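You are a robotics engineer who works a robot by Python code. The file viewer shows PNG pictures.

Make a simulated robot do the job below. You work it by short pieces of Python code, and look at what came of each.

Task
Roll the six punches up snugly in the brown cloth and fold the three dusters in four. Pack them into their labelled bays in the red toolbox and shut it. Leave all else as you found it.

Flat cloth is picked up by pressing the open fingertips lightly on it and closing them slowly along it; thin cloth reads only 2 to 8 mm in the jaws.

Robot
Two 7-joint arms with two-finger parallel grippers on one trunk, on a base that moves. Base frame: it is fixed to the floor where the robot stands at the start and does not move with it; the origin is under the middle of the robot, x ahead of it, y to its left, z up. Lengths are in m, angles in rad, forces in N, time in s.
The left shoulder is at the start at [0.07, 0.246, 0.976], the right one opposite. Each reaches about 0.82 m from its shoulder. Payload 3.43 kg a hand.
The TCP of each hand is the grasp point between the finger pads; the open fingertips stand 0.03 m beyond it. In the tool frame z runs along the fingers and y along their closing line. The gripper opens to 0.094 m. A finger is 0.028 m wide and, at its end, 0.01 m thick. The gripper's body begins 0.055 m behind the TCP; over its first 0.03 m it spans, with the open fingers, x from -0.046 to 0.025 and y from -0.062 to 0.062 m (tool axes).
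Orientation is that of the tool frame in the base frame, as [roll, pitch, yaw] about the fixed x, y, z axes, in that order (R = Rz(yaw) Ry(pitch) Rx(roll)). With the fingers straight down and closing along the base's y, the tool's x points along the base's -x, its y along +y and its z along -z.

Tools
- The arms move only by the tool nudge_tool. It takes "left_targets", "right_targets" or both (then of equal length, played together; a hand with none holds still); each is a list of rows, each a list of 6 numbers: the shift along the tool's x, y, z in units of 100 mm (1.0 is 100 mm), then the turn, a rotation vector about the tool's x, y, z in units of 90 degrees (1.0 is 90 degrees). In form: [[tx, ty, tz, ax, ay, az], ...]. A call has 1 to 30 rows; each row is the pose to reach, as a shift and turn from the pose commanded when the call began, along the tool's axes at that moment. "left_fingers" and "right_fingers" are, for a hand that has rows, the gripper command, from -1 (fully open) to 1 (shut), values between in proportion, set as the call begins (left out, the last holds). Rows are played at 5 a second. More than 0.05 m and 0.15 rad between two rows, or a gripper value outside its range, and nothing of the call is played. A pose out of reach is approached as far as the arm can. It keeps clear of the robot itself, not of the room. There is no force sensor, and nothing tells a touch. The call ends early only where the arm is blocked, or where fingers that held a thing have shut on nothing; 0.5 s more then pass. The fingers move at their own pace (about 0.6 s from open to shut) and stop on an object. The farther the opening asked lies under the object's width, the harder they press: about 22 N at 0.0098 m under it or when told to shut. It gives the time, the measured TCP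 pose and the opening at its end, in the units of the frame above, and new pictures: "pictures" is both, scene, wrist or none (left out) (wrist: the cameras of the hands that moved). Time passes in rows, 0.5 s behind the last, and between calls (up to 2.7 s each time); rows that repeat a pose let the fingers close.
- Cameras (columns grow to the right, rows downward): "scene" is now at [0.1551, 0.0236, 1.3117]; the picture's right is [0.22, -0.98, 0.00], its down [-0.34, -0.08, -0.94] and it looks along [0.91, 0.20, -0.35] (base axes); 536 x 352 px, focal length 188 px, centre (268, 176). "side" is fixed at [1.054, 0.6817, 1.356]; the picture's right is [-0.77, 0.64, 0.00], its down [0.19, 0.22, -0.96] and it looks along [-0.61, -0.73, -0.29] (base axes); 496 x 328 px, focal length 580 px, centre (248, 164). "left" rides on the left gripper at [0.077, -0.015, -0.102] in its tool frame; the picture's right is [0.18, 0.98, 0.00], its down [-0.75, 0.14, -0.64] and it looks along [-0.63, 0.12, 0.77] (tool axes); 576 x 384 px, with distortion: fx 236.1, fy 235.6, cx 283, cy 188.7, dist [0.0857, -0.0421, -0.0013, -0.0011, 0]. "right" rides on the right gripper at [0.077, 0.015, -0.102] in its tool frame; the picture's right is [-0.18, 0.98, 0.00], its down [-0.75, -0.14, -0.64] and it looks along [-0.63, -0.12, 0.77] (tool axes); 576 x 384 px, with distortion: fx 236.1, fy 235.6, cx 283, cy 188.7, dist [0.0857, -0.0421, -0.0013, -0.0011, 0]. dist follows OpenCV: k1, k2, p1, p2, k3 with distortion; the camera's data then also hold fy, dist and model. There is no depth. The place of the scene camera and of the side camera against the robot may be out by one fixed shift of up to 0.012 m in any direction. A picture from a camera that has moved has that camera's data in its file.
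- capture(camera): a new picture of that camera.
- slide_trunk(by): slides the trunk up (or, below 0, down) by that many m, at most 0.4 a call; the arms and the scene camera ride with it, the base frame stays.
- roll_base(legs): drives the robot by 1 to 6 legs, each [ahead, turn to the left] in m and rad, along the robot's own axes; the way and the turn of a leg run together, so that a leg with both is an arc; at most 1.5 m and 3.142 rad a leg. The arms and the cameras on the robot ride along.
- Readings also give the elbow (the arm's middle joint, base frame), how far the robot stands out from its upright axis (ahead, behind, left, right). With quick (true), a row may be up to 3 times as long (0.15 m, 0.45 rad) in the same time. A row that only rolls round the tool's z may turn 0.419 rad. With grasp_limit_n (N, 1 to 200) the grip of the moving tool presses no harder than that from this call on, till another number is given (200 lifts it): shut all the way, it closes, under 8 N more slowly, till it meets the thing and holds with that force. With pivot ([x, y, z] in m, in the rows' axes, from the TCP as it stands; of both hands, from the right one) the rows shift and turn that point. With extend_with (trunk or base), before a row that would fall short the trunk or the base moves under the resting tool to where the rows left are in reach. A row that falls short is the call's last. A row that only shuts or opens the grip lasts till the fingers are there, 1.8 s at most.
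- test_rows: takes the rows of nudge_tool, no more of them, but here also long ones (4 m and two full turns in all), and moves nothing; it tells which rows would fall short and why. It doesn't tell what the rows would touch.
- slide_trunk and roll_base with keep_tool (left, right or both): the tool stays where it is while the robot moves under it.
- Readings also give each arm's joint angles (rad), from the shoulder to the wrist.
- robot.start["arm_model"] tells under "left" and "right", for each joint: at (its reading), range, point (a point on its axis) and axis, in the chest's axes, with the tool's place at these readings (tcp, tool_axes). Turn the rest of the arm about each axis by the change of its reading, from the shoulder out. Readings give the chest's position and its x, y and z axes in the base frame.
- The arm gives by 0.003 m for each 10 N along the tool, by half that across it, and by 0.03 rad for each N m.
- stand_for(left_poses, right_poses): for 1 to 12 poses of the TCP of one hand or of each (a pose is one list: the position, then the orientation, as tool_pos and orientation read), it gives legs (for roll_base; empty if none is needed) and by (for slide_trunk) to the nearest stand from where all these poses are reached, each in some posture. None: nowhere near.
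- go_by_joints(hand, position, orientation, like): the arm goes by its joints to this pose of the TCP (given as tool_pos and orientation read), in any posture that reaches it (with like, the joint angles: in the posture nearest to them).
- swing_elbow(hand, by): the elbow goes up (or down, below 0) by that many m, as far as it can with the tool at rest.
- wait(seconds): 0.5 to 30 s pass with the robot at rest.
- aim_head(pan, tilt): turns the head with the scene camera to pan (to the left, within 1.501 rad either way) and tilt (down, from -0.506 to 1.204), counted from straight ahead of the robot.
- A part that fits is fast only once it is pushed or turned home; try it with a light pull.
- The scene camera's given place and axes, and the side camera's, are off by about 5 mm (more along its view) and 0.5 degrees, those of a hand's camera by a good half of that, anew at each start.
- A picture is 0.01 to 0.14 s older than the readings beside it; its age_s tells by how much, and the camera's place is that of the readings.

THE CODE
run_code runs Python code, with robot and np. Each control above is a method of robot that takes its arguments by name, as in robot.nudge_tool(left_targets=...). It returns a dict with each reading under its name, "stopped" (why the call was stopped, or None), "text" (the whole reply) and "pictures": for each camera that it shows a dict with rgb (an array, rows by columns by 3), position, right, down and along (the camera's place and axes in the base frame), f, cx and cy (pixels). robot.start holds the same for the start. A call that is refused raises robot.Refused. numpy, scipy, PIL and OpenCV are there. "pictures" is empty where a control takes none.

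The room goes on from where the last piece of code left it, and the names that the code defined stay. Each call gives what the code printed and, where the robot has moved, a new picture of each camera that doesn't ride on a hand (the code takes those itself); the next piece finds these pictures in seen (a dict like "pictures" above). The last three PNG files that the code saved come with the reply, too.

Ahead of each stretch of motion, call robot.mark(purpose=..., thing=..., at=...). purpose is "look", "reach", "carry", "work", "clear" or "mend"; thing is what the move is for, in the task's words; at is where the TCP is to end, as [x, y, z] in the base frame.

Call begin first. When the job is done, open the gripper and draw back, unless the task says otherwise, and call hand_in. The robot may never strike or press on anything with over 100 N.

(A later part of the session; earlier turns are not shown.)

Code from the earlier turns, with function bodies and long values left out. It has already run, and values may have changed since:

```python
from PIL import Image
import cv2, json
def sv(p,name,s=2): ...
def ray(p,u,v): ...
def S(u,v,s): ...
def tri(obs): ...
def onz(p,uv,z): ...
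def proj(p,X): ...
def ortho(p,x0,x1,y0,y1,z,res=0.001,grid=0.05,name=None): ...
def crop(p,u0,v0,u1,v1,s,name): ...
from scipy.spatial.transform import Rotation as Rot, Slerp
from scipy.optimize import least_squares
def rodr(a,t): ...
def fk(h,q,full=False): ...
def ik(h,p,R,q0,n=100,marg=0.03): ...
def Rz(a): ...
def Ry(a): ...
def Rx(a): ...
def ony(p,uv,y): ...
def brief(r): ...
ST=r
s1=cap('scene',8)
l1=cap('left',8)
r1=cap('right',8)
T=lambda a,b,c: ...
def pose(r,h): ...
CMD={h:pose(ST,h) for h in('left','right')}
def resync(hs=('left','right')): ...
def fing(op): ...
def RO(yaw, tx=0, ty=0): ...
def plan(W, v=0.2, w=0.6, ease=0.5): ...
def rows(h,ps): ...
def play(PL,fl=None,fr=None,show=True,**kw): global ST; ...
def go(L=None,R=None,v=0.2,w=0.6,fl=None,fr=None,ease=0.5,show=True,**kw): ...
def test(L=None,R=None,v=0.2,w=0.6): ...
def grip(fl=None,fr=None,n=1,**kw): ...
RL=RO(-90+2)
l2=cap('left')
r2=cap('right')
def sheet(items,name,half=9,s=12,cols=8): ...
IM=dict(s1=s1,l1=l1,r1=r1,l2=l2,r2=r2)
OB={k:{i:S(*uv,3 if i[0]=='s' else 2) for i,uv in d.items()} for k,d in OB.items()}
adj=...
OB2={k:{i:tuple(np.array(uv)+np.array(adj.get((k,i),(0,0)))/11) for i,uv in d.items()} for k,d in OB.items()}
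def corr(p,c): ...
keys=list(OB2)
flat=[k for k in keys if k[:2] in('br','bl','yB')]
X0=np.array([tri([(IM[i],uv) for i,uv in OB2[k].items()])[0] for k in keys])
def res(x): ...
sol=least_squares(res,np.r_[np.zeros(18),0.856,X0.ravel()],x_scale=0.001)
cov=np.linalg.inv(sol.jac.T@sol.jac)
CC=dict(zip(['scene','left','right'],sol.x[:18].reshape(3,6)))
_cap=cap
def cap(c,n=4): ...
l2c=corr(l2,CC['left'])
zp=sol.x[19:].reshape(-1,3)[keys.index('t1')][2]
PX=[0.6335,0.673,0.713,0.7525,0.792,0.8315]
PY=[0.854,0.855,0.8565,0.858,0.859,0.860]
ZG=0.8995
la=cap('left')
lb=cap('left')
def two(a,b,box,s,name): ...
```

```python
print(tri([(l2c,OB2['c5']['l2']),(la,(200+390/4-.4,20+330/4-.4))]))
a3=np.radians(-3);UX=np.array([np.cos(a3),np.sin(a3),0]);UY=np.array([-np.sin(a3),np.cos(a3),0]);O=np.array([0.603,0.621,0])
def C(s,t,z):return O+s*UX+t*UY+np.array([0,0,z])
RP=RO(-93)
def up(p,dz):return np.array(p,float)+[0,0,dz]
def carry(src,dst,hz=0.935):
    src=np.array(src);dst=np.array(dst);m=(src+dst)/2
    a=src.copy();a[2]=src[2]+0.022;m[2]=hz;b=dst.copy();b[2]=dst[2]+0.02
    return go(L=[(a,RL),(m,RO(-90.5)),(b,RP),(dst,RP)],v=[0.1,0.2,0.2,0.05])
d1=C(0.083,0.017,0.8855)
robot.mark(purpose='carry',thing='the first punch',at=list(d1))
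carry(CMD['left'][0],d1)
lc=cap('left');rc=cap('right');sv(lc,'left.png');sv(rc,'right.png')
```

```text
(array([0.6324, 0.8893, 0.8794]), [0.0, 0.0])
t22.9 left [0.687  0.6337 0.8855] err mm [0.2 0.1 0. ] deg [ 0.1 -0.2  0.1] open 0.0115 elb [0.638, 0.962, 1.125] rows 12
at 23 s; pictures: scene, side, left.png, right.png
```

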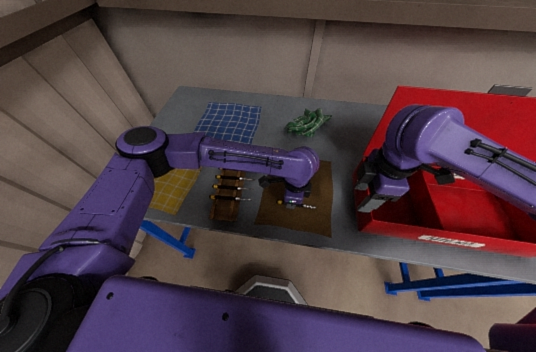

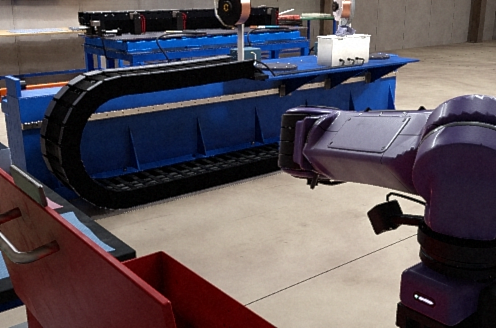

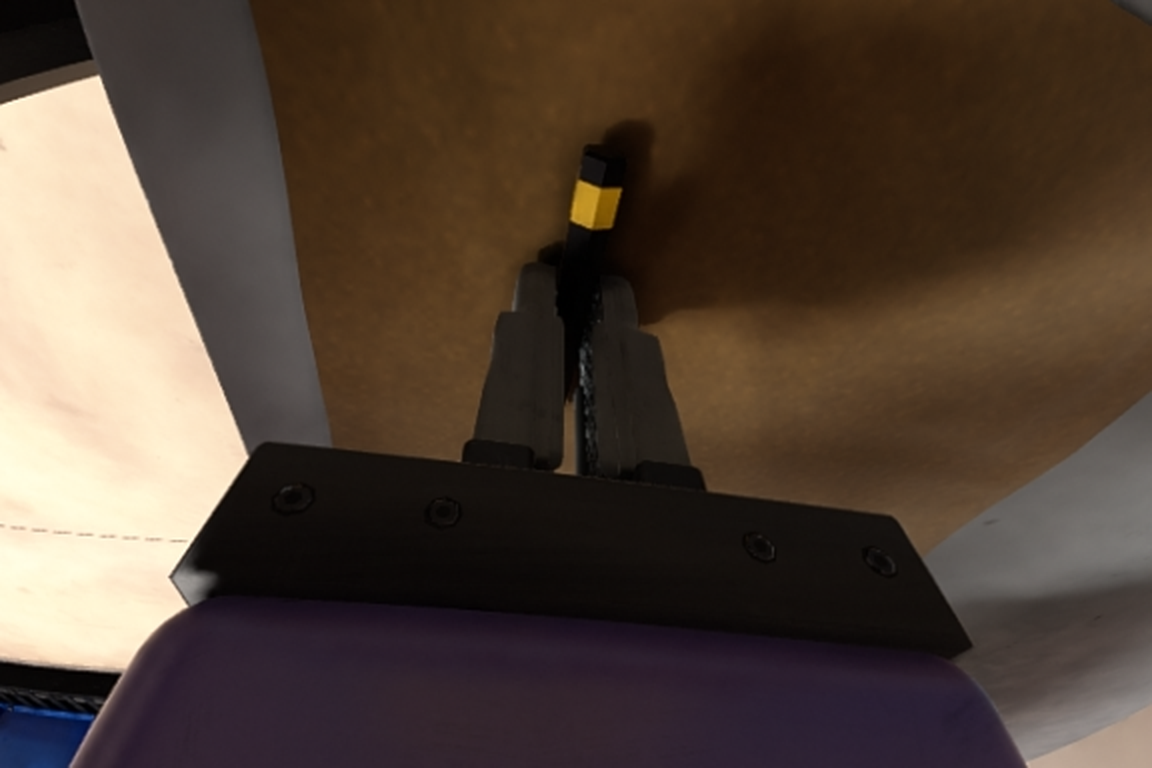

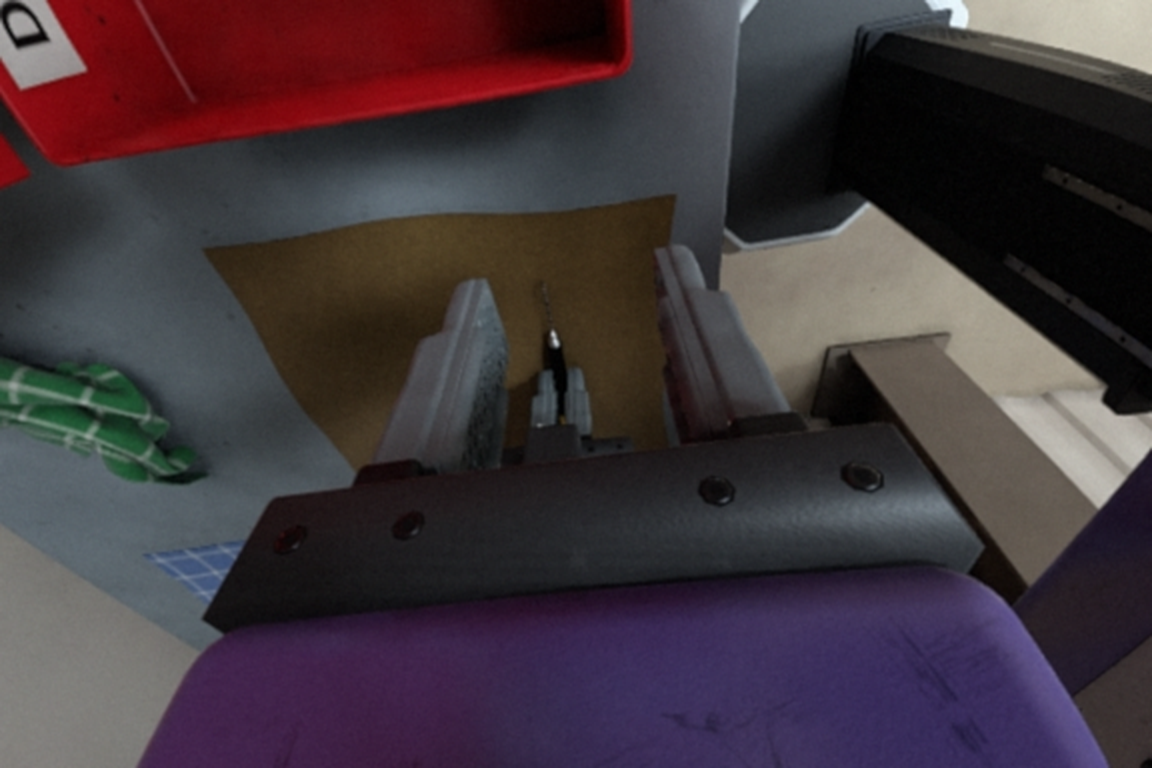

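```python
go(L=[(C(0.083,0.017,0.883),RP)],v=0.05)
ld=cap('left')
robot.mark(purpose='clear',thing='the first punch',at=list(C(0.083,0.017,0.91)))
grip(fl=0.028)
le=cap('left')
two(ld,le,(200,20,380,240),4,'c1.png')
```

```text
t23.5 left [0.687  0.6338 0.8829] err mm [ 0.2  0.2 -0.1] deg [-0.  -0.2  0.2] open 0.0115 elb [0.638, 0.962, 1.123] rows 1
t24.0 left [0.6872 0.6337 0.8827] err mm [ 0.4  0.1 -0.3] deg [-0.  -0.2  0.2] open 0.0275 elb [0.638, 0.962, 1.123] rows 1
at 24 s; pictures: scene, side, c1.png
```

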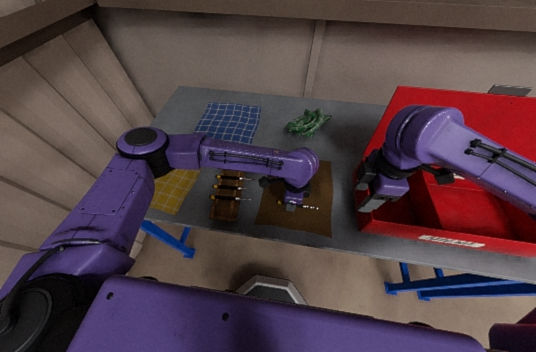

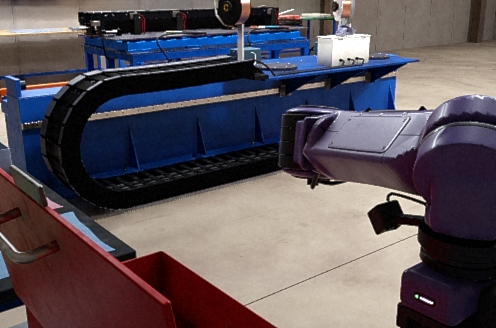

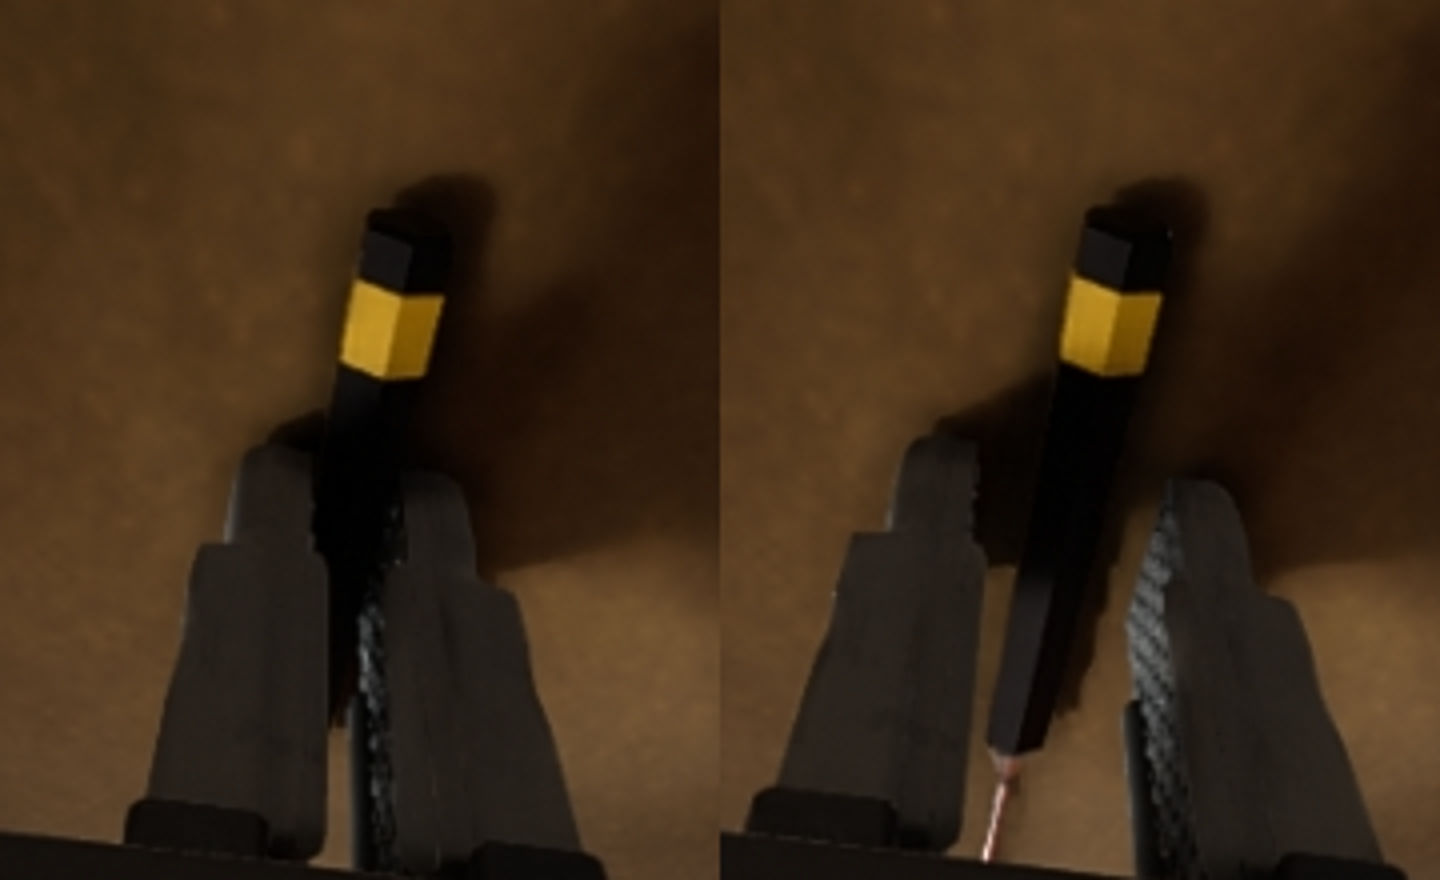

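```python
def fetch(i,name,op=0.03,z0=0.02):
    src=CMD['left'][0];dst=np.array([PX[i],PY[i],ZG]);m=(src+dst)/2;m[2]=0.94
    robot.mark(purpose='reach',thing=name,at=list(dst))
    go(L=[(up(src,z0),RP),(m,RO(-90.5)),(up(dst,0.02),RL),(dst,RL)],v=[0.1,0.22,0.22,0.07],fl=op)
    p=cap('left',1);grip(fl=0);return p
fetch(1,'the second punch',0.028)
d2=C(0.108,0.017,0.883)
robot.mark(purpose='carry',thing='the second punch',at=list(d2))
carry(CMD['left'][0],d2)
ld=cap('left')
robot.mark(purpose='clear',thing='the second punch',at=list(up(d2,0.02)))
grip(fl=0.0175)
le=cap('left')
two(ld,le,(200,20,380,240),4,'c1.png')
```

```text
t26.6 left [0.6736 0.8554 0.8994] err mm [ 0.6  0.4 -0.1] deg [0.1 0.1 0. ] open 0.0275 elb [0.52, 1.149, 1.14] rows 11
t27.3 left [0.6738 0.8553 0.8992] err mm [ 0.8  0.3 -0.3] deg [-0.   0.1  0. ] open 0.0118 elb [0.52, 1.149, 1.14] rows 1
t30.1 left [0.7116 0.6321 0.8827] err mm [-0.1 -0.2 -0.3] deg [ 0.1 -0.1  0.3] open 0.0115 elb [0.639, 0.956, 1.123] rows 12
t30.6 left [0.7115 0.6321 0.8826] err mm [-0.2 -0.2 -0.4] deg [-0.  -0.1 -0.3] open 0.0176 elb [0.639, 0.956, 1.123] rows 1
at 31 s; pictures: scene, side, c1.png
```

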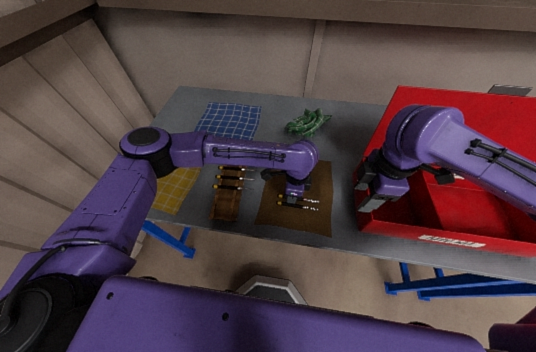

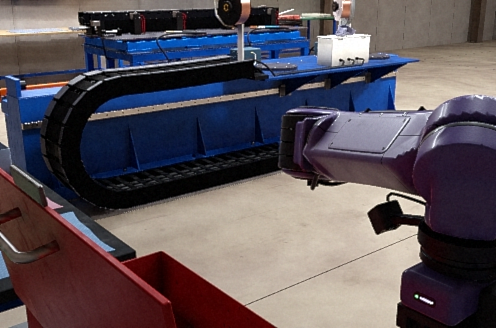

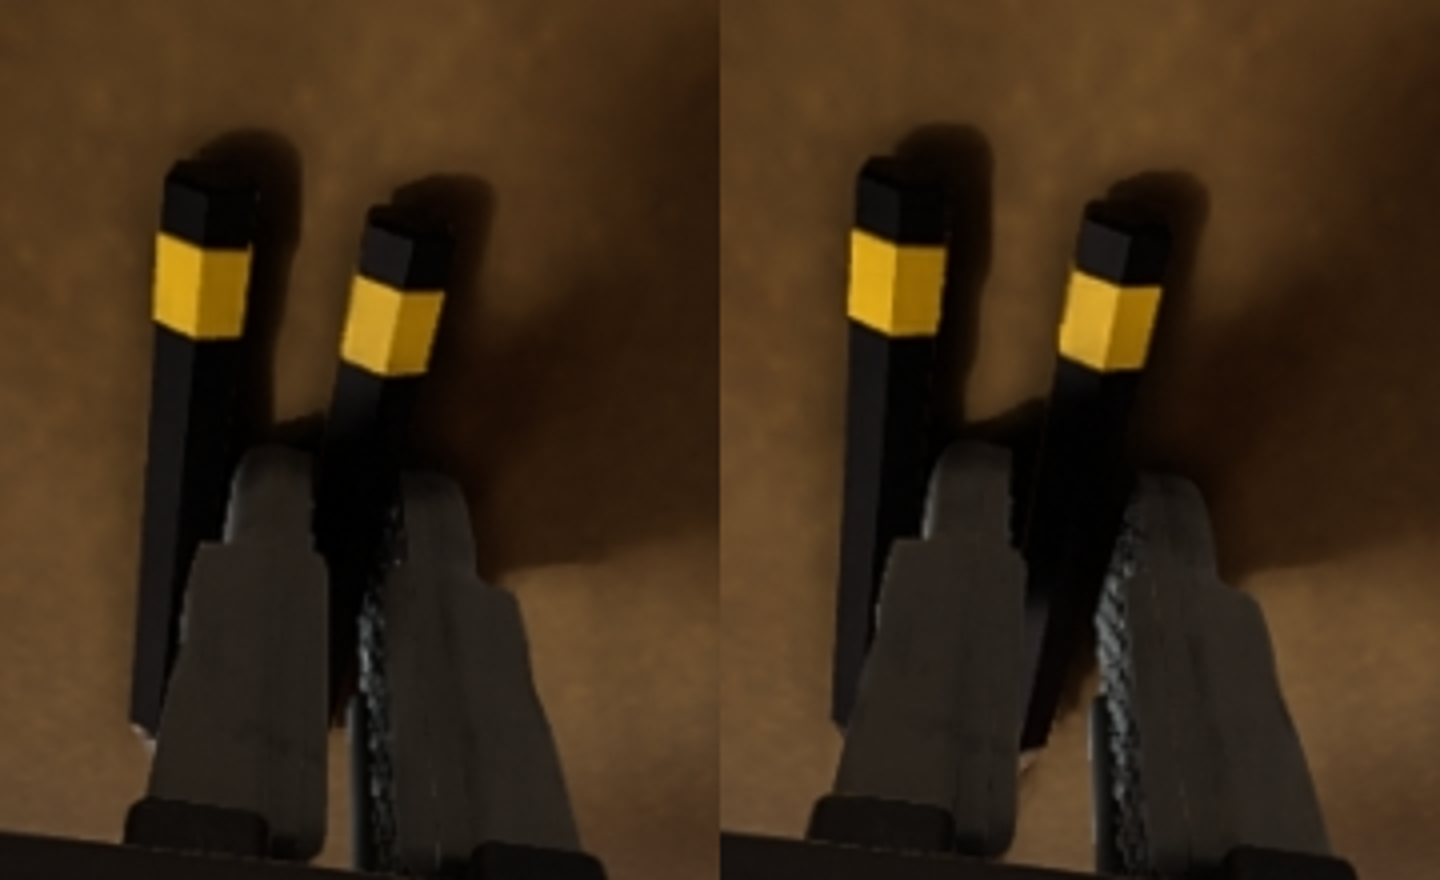

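```python
def fetch(i,name,op=0.028,z0=0.02):
    src=CMD['left'][0];dst=np.array([PX[i],PY[i],ZG]);m=(src+dst)/2;m[2]=0.94
    robot.mark(purpose='reach',thing=name,at=list(dst))
    PL=plan({'left':[(up(src,z0),RP),(m,RO(-90.5)),(up(dst,0.02),RL),(dst,RL)]},[0.1,0.22,0.22,0.07])['left']
    k=next(j for j,(p,R) in enumerate(PL) if p[2]>src[2]+0.022)+1
    play({'left':PL[:k]},show=False);p=cap('left',2)
    play({'left':PL[k:]},fl=op);grip(fl=0);return p
pa=fetch(2,'the third punch')
d3=C(0.095,0.017,0.8945)
robot.mark(purpose='carry',thing='the third punch',at=list(d3))
carry(CMD['left'][0],d3)
ld=cap('left')
two(pa,ld,(200,20,380,240),4,'c1.png')
```

```text
t33.7 left [0.7134 0.8571 0.8998] err mm [0.4 0.6 0.3] deg [ 0.1 -0.2  0.1] open 0.0275 elb [0.535, 1.137, 1.139] rows 8
t34.7 left [0.7134 0.8569 0.8995] err mm [0.4 0.4 0. ] deg [ 0.1 -0.2  0.1] open 0.0115 elb [0.535, 1.137, 1.139] rows 1
t37.5 left [0.699  0.633  0.8939] err mm [ 0.2 -0.  -0.6] deg [ 0.2 -0.2  0.2] open 0.0115 elb [0.639, 0.96, 1.131] rows 12
at 37 s; pictures: scene, side, c1.png
```

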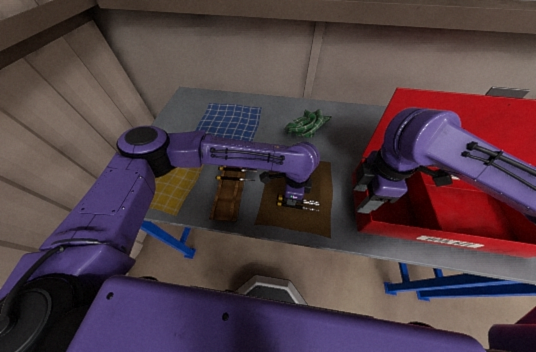

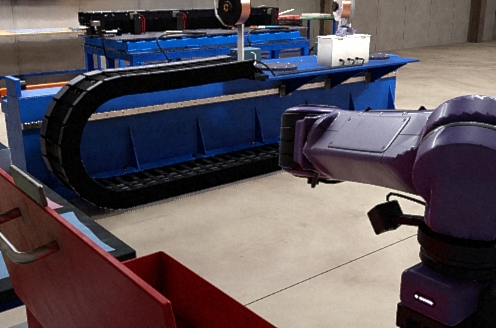

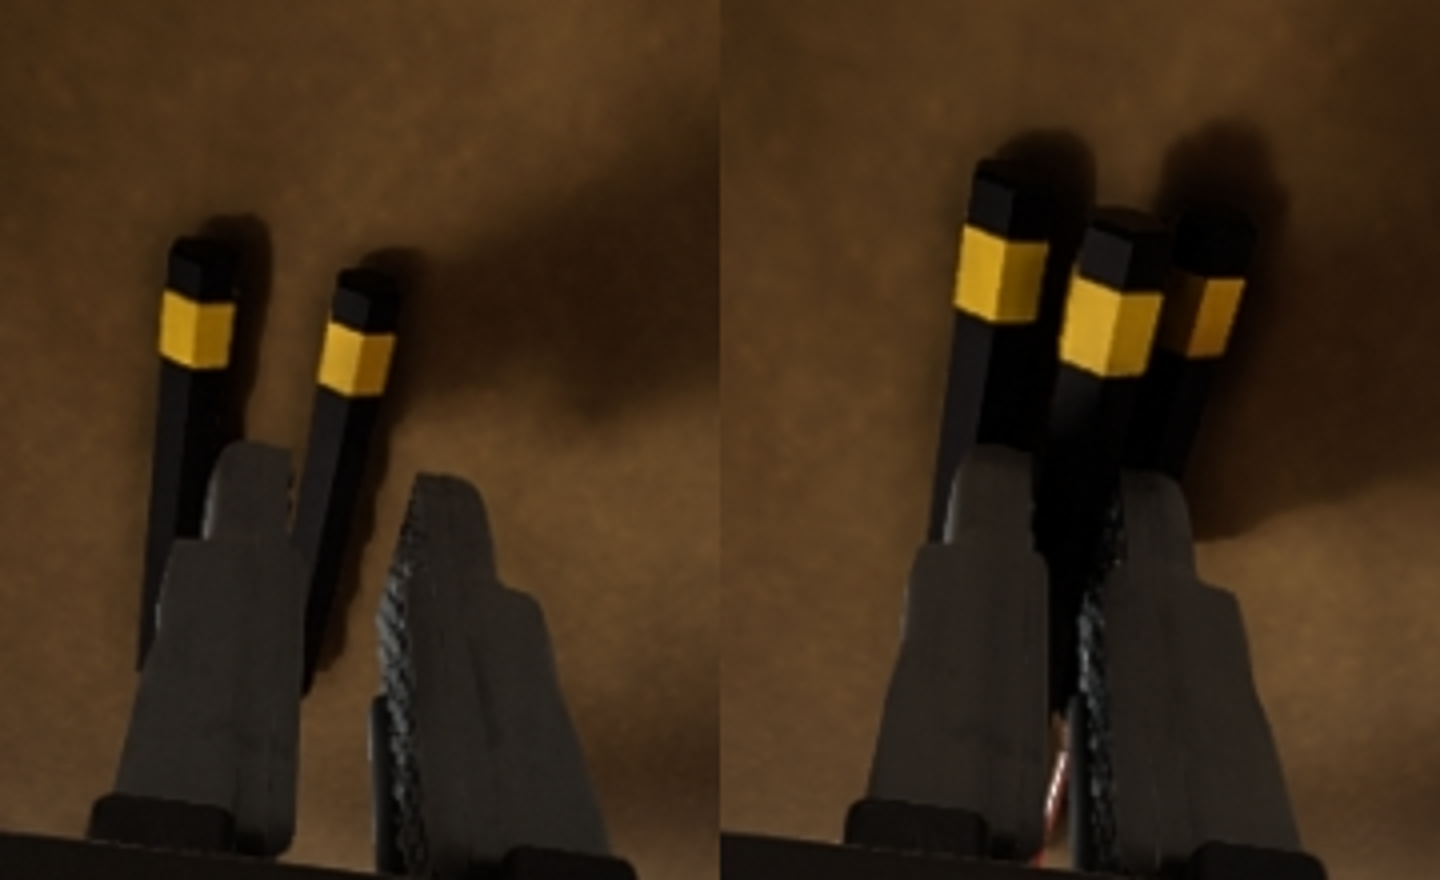

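```python
robot.mark(purpose='clear',thing='the third punch',at=list(up(d3,0.02)))
grip(fl=0.0165)
le=cap('left')
pa=fetch(3,'the fourth punch')
two(le,pa,(200,20,380,240),4,'c1.png')
rc=cap('right',8);crop(rc,235,120,325,230,9,'c2.png')
```

```text
t38.0 left [0.699  0.6331 0.8948] err mm [0.2 0.1 0.3] deg [ 0.2 -0.2  0.2] open 0.0166 elb [0.639, 0.96, 1.132] rows 1
t41.0 left [0.7525 0.8585 0.8996] err mm [0.  0.5 0.1] deg [0.1 0.1 0.1] open 0.0275 elb [0.551, 1.123, 1.138] rows 8
t42.1 left [0.7526 0.8584 0.8993] err mm [ 0.1  0.4 -0.2] deg [0.1 0.1 0.1] open 0.0115 elb [0.552, 1.123, 1.138] rows 1
at 42 s; pictures: scene, side, c1.png, c2.png
```

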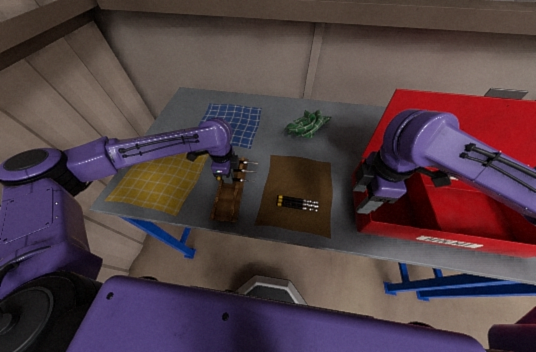

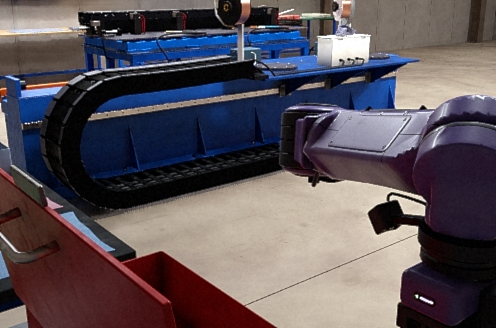

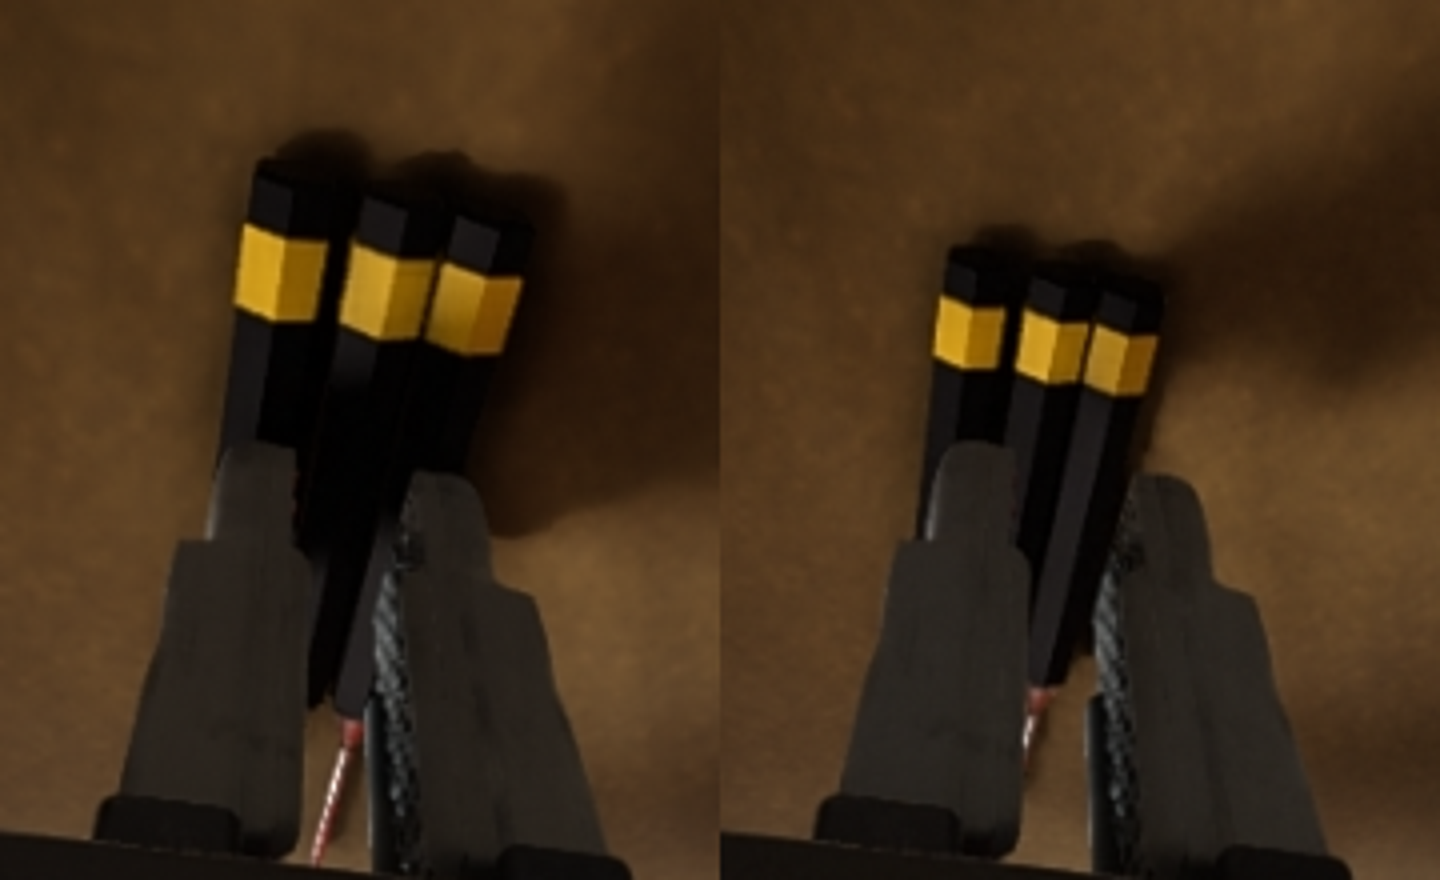

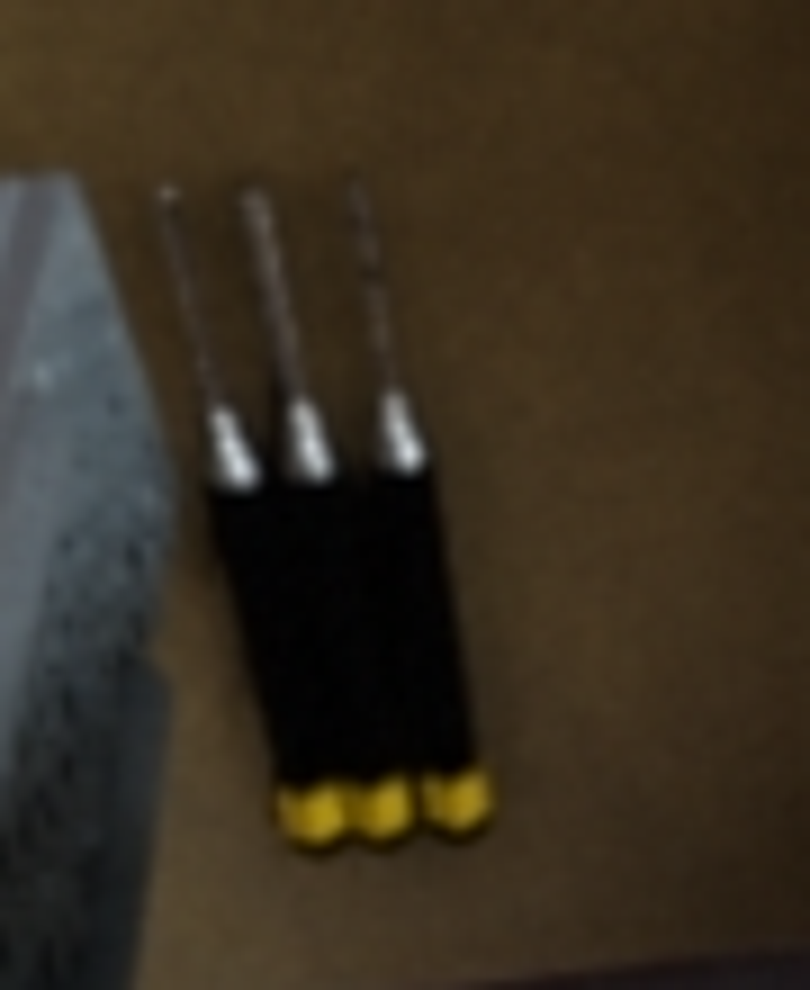

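```python
print(ST['robot x, y, heading'],ST['chest position'])
def stc(X):d=np.array(X)-O;return np.array([d@UX,d@UY,X[2]]).round(4)
for uv in [(280,275),(385,290),(472,312)]:print(stc(onz(le,((uv[0]+720*0)/4+200-.4,uv[1]/4+20-.4),0.862)))
d4=C(0.089,0.017,0.8945)
robot.mark(purpose='carry',thing='the fourth punch',at=list(d4))
carry(CMD['left'][0],d4)
ld=cap('left')
robot.mark(purpose='clear',thing='the fourth punch',at=list(up(d4,0.02)))
grip(fl=0.0165)
le=cap('left')
two(ld,le,(200,20,380,240),4,'c1.png')
```

```text
[0.2757, 0.6676, -0.014] [0.28, 0.6656, 1.1639]
[0.0799 0.0522 0.862 ]
[0.0943 0.0529 0.862 ]
[0.1068 0.0523 0.862 ]
t44.8 left [0.693  0.6333 0.8949] err mm [ 0.2 -0.   0.4] deg [ 0.1 -0.2 -0. ] open 0.0115 elb [0.638, 0.961, 1.133] rows 12
t45.4 left [0.6931 0.6332 0.8944] err mm [ 0.3 -0.1 -0.1] deg [ 0.1 -0.2 -0. ] open 0.0166 elb [0.639, 0.961, 1.133] rows 1
at 45 s; pictures: scene, side, c1.png
```

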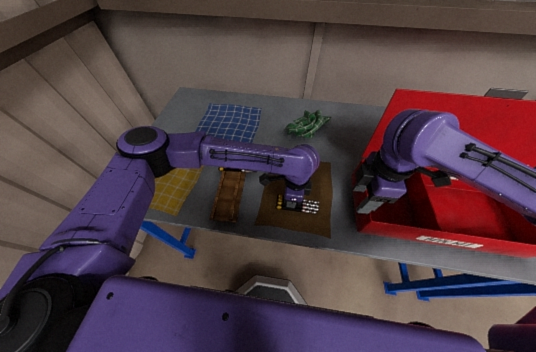

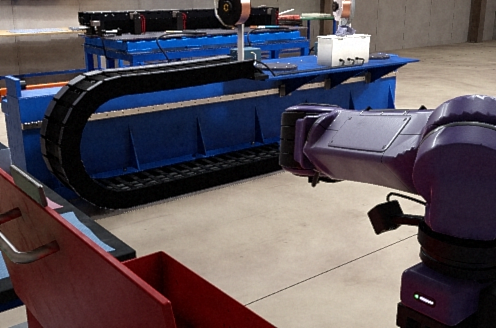

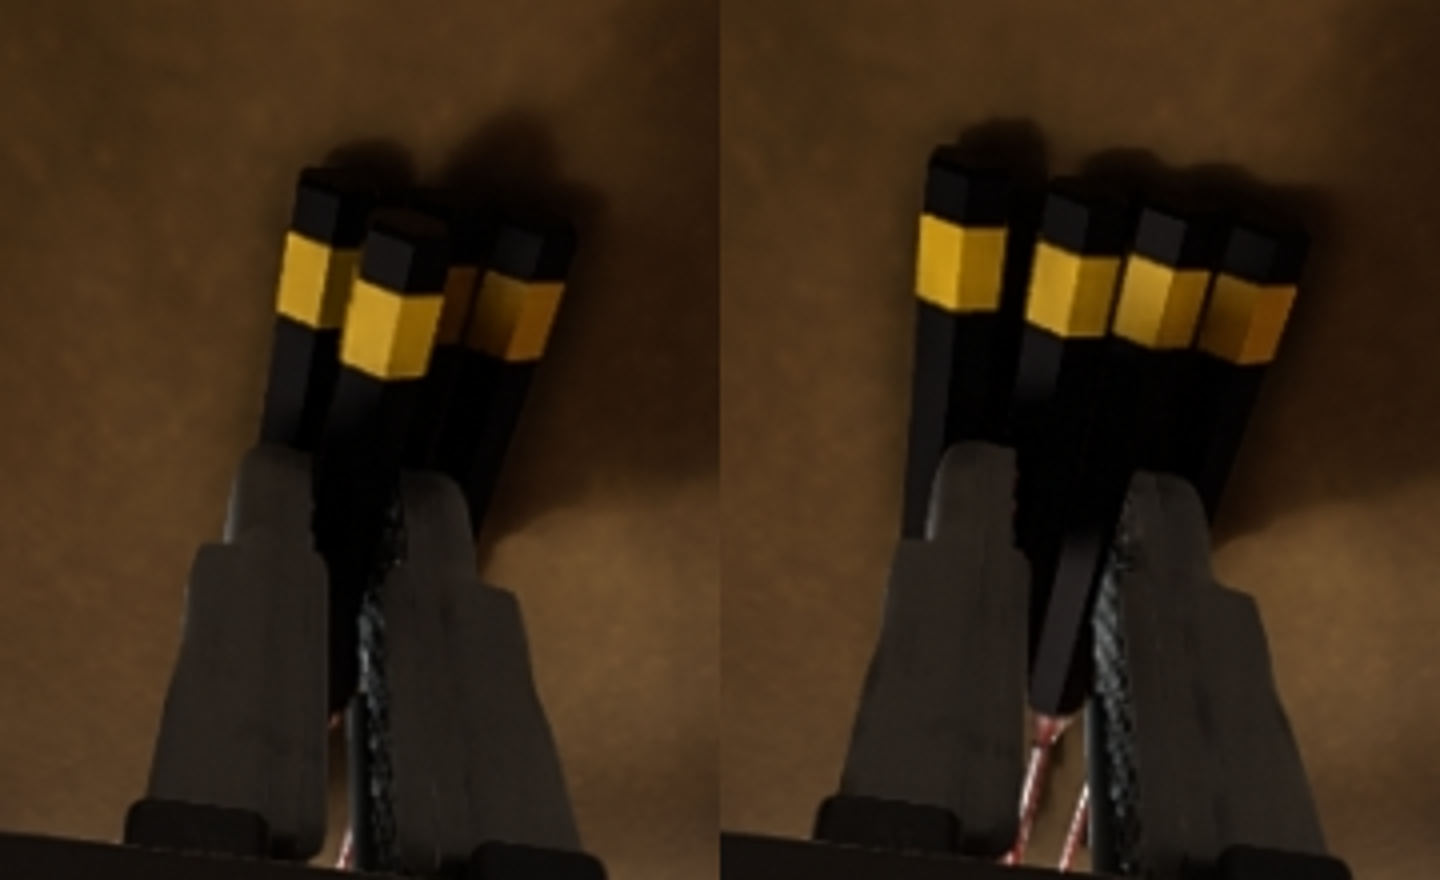

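```python
ss=[stc(onz(le,((uv[0]-720)/4+200-.4,uv[1]/4+20-.4),0.862)) for uv in [(960,268),(1072,293),(1161,305),(1247,322)]];print(ss)
pa=fetch(4,'the fifth punch')
sg=(ss[1][0]+ss[2][0])/2+0.0012
d5=C(sg,0.017,0.8935)
robot.mark(purpose='carry',thing='the fifth punch',at=list(d5))
carry(CMD['left'][0],d5)
ld=cap('left')
two(pa,ld,(200,20,380,240),4,'c1.png')
```

```text
[array([0.0689, 0.052 , 0.862 ]), array([0.0842, 0.0517, 0.862 ]), array([0.0966, 0.0523, 0.862 ]), array([0.1089, 0.0522, 0.862 ])]
t48.5 left [0.7921 0.8596 0.8999] err mm [0.1 0.6 0.4] deg [ 0.2 -0.  -0.1] open 0.0275 elb [0.568, 1.105, 1.134] rows 8
t49.6 left [0.7926 0.8593 0.8993] err mm [ 0.6  0.3 -0.2] deg [ 0.2 -0.  -0.1] open 0.0115 elb [0.569, 1.105, 1.134] rows 1
t52.5 left [0.6958 0.6334 0.8932] err mm [ 0.4  0.2 -0.3] deg [-0.1  0.   0.1] open 0.0115 elb [0.638, 0.962, 1.13] rows 13
at 53 s; pictures: scene, side, c1.png
```

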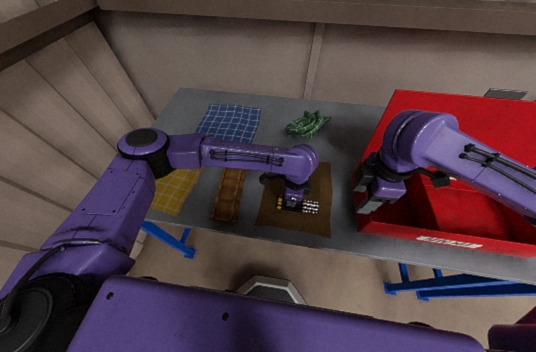

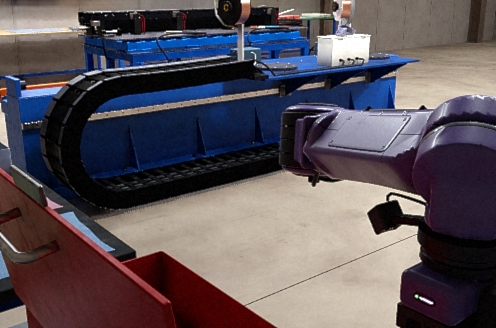

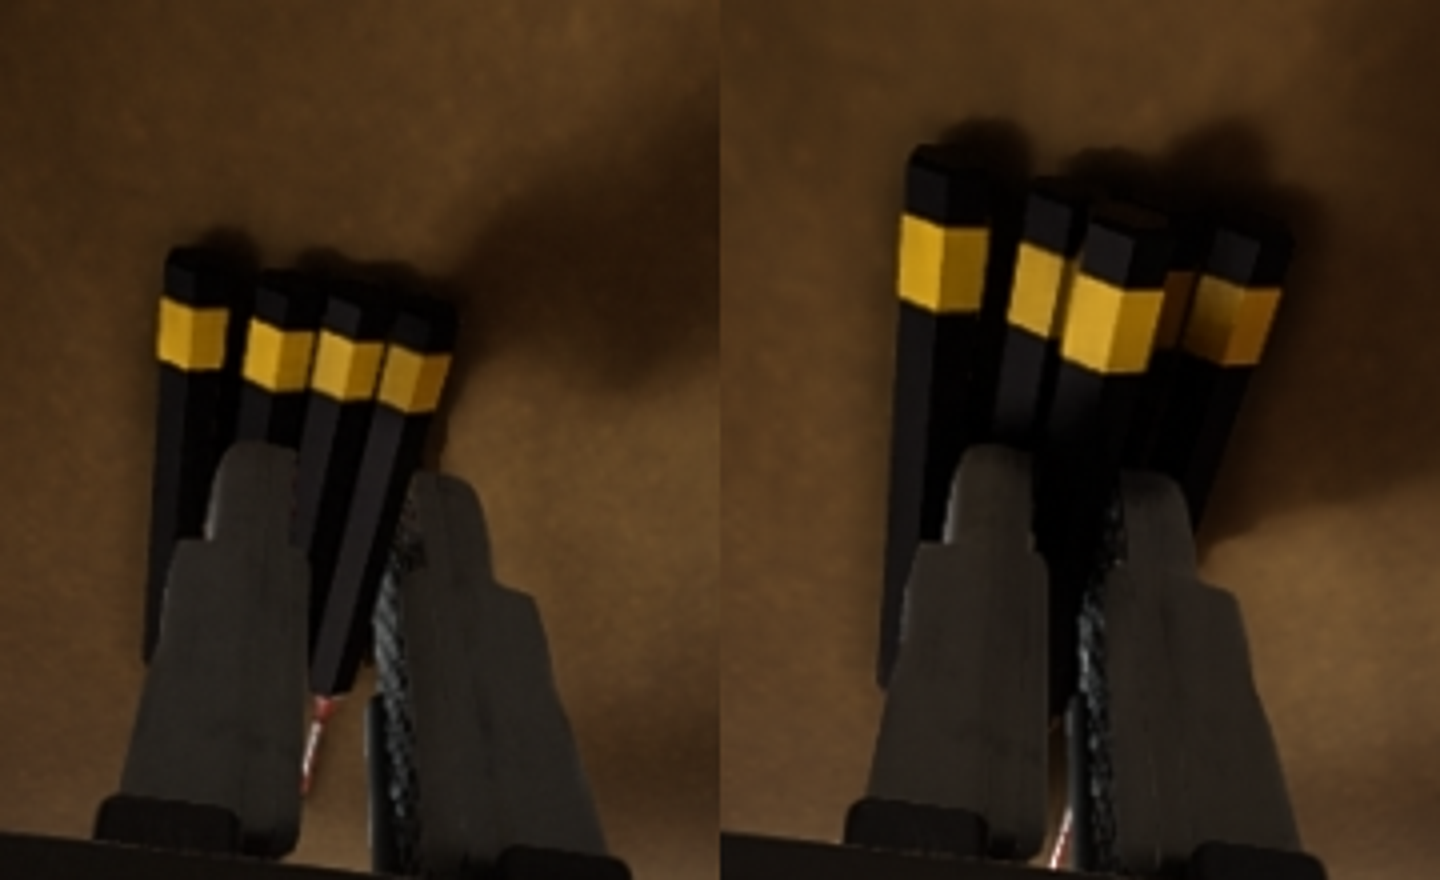

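```python
robot.mark(purpose='clear',thing='the fifth punch',at=list(up(d5,0.02)))
grip(fl=0.0165)
le=cap('left')
pa=fetch(5,'the sixth punch')
two(le,pa,(200,20,380,240),4,'c1.png')
rc=cap('right',8);crop(rc,235,120,325,230,9,'c2.png')
```

```text
t53.1 left [0.696  0.6336 0.893 ] err mm [ 0.6  0.4 -0.5] deg [-0.1  0.   0.1] open 0.0166 elb [0.638, 0.962, 1.13] rows 1
t56.6 left [0.8323 0.8602 0.8993] err mm [ 0.8  0.2 -0.2] deg [ 0.1  0.1 -0.1] open 0.0275 elb [0.585, 1.084, 1.1279] rows 9
t57.7 left [0.8318 0.86   0.8994] err mm [ 0.3  0.  -0.1] deg [ 0.1 -0.  -0.1] open 0.0118 elb [0.585, 1.084, 1.1279] rows 1
at 58 s; pictures: scene, side, c1.png, c2.png
```

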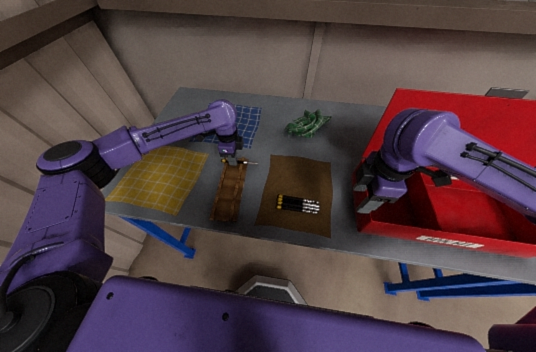

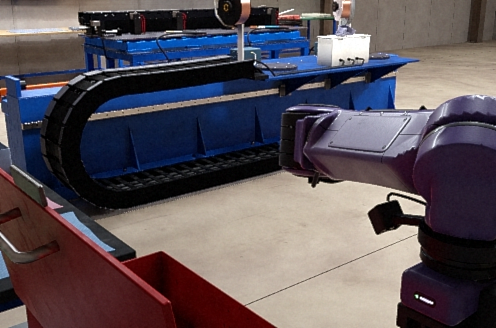

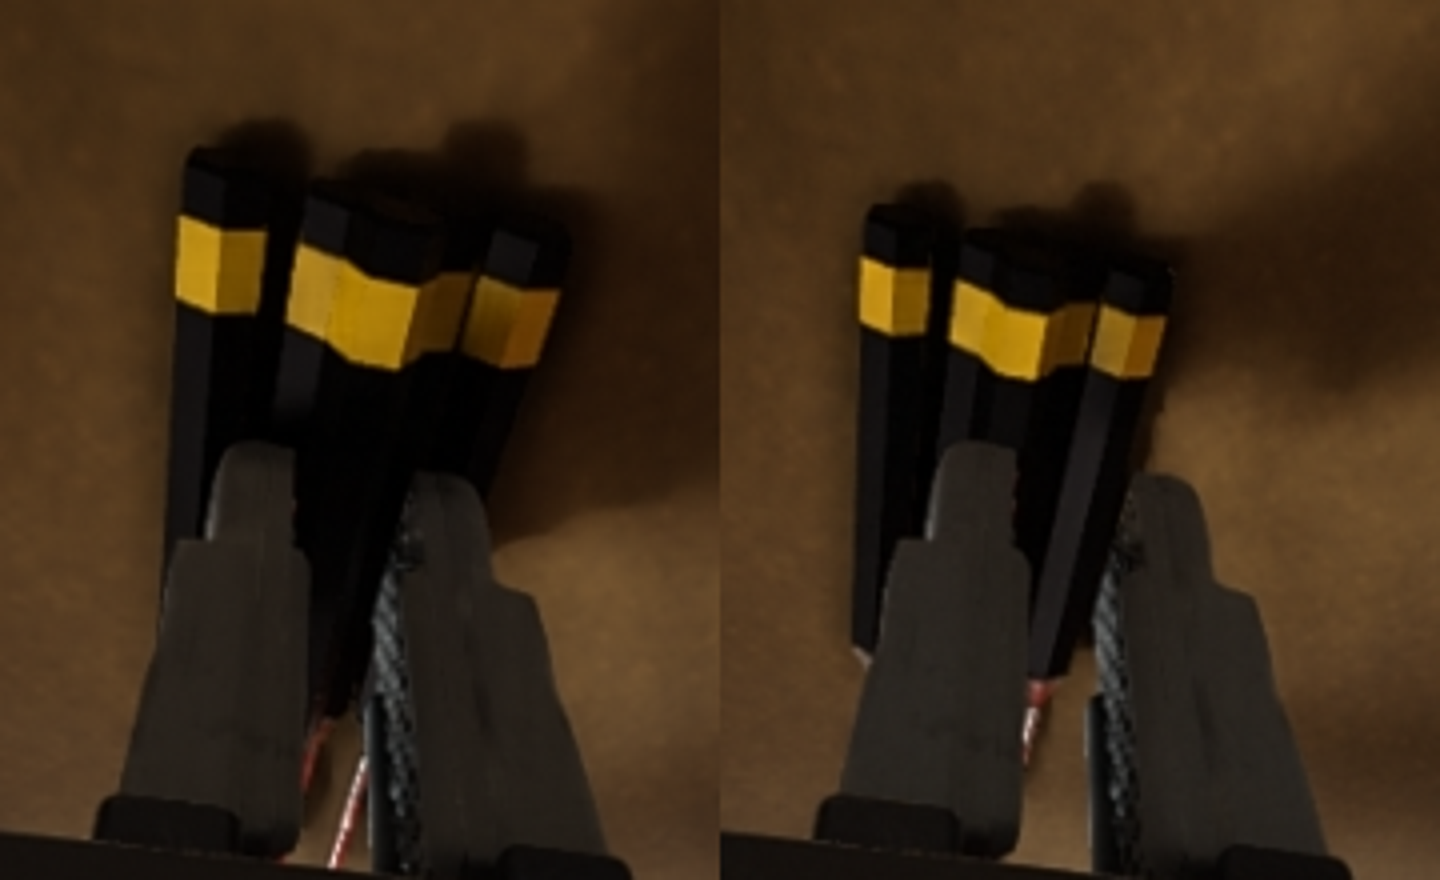

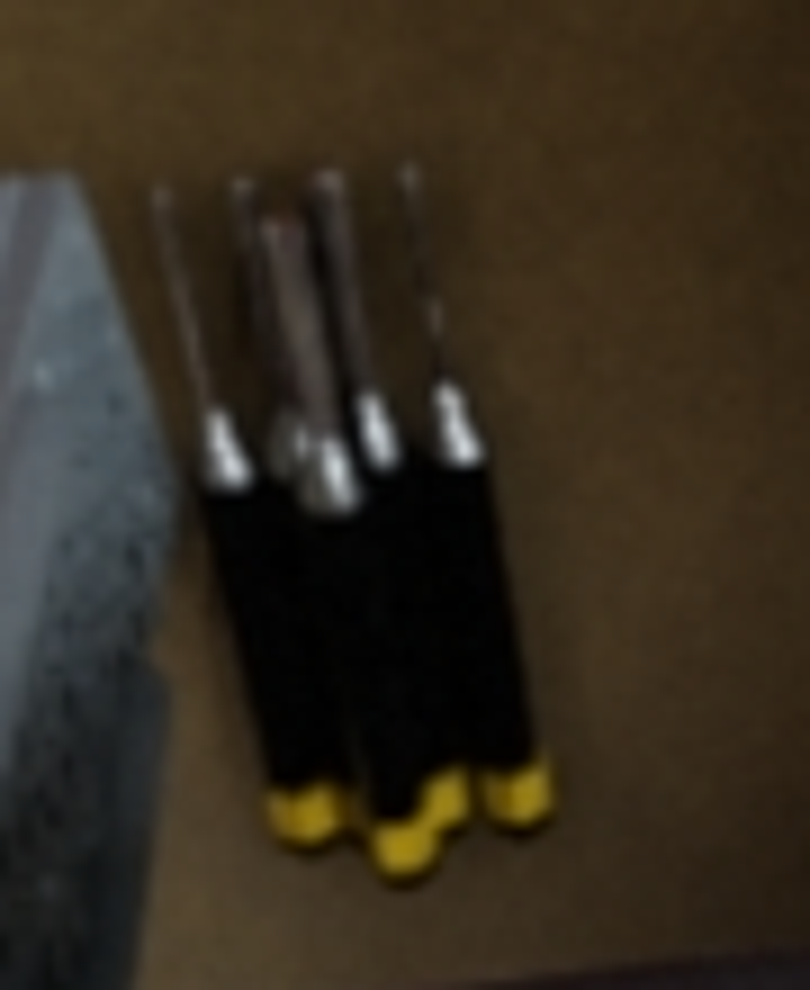

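```python
d6=C(0.1045,0.017,0.9025)
robot.mark(purpose='carry',thing='the sixth punch',at=list(d6))
carry(CMD['left'][0],d6,0.94)
ld=cap('left')
robot.mark(purpose='clear',thing='the sixth punch',at=list(up(d6,0.02)))
grip(fl=0.0165)
le=cap('left')
two(ld,le,(200,20,380,240),4,'c1.png')
```

```text
t60.8 left [0.7084 0.6328 0.9024] err mm [ 0.2  0.3 -0.1] deg [-0.  -0.1 -0.1] open 0.0115 elb [0.639, 0.959, 1.132] rows 13
t61.4 left [0.7086 0.6327 0.9023] err mm [ 0.4  0.2 -0.2] deg [-0.  -0.1 -0.1] open 0.0166 elb [0.639, 0.959, 1.132] rows 1
at 61 s; pictures: scene, side, c1.png
```

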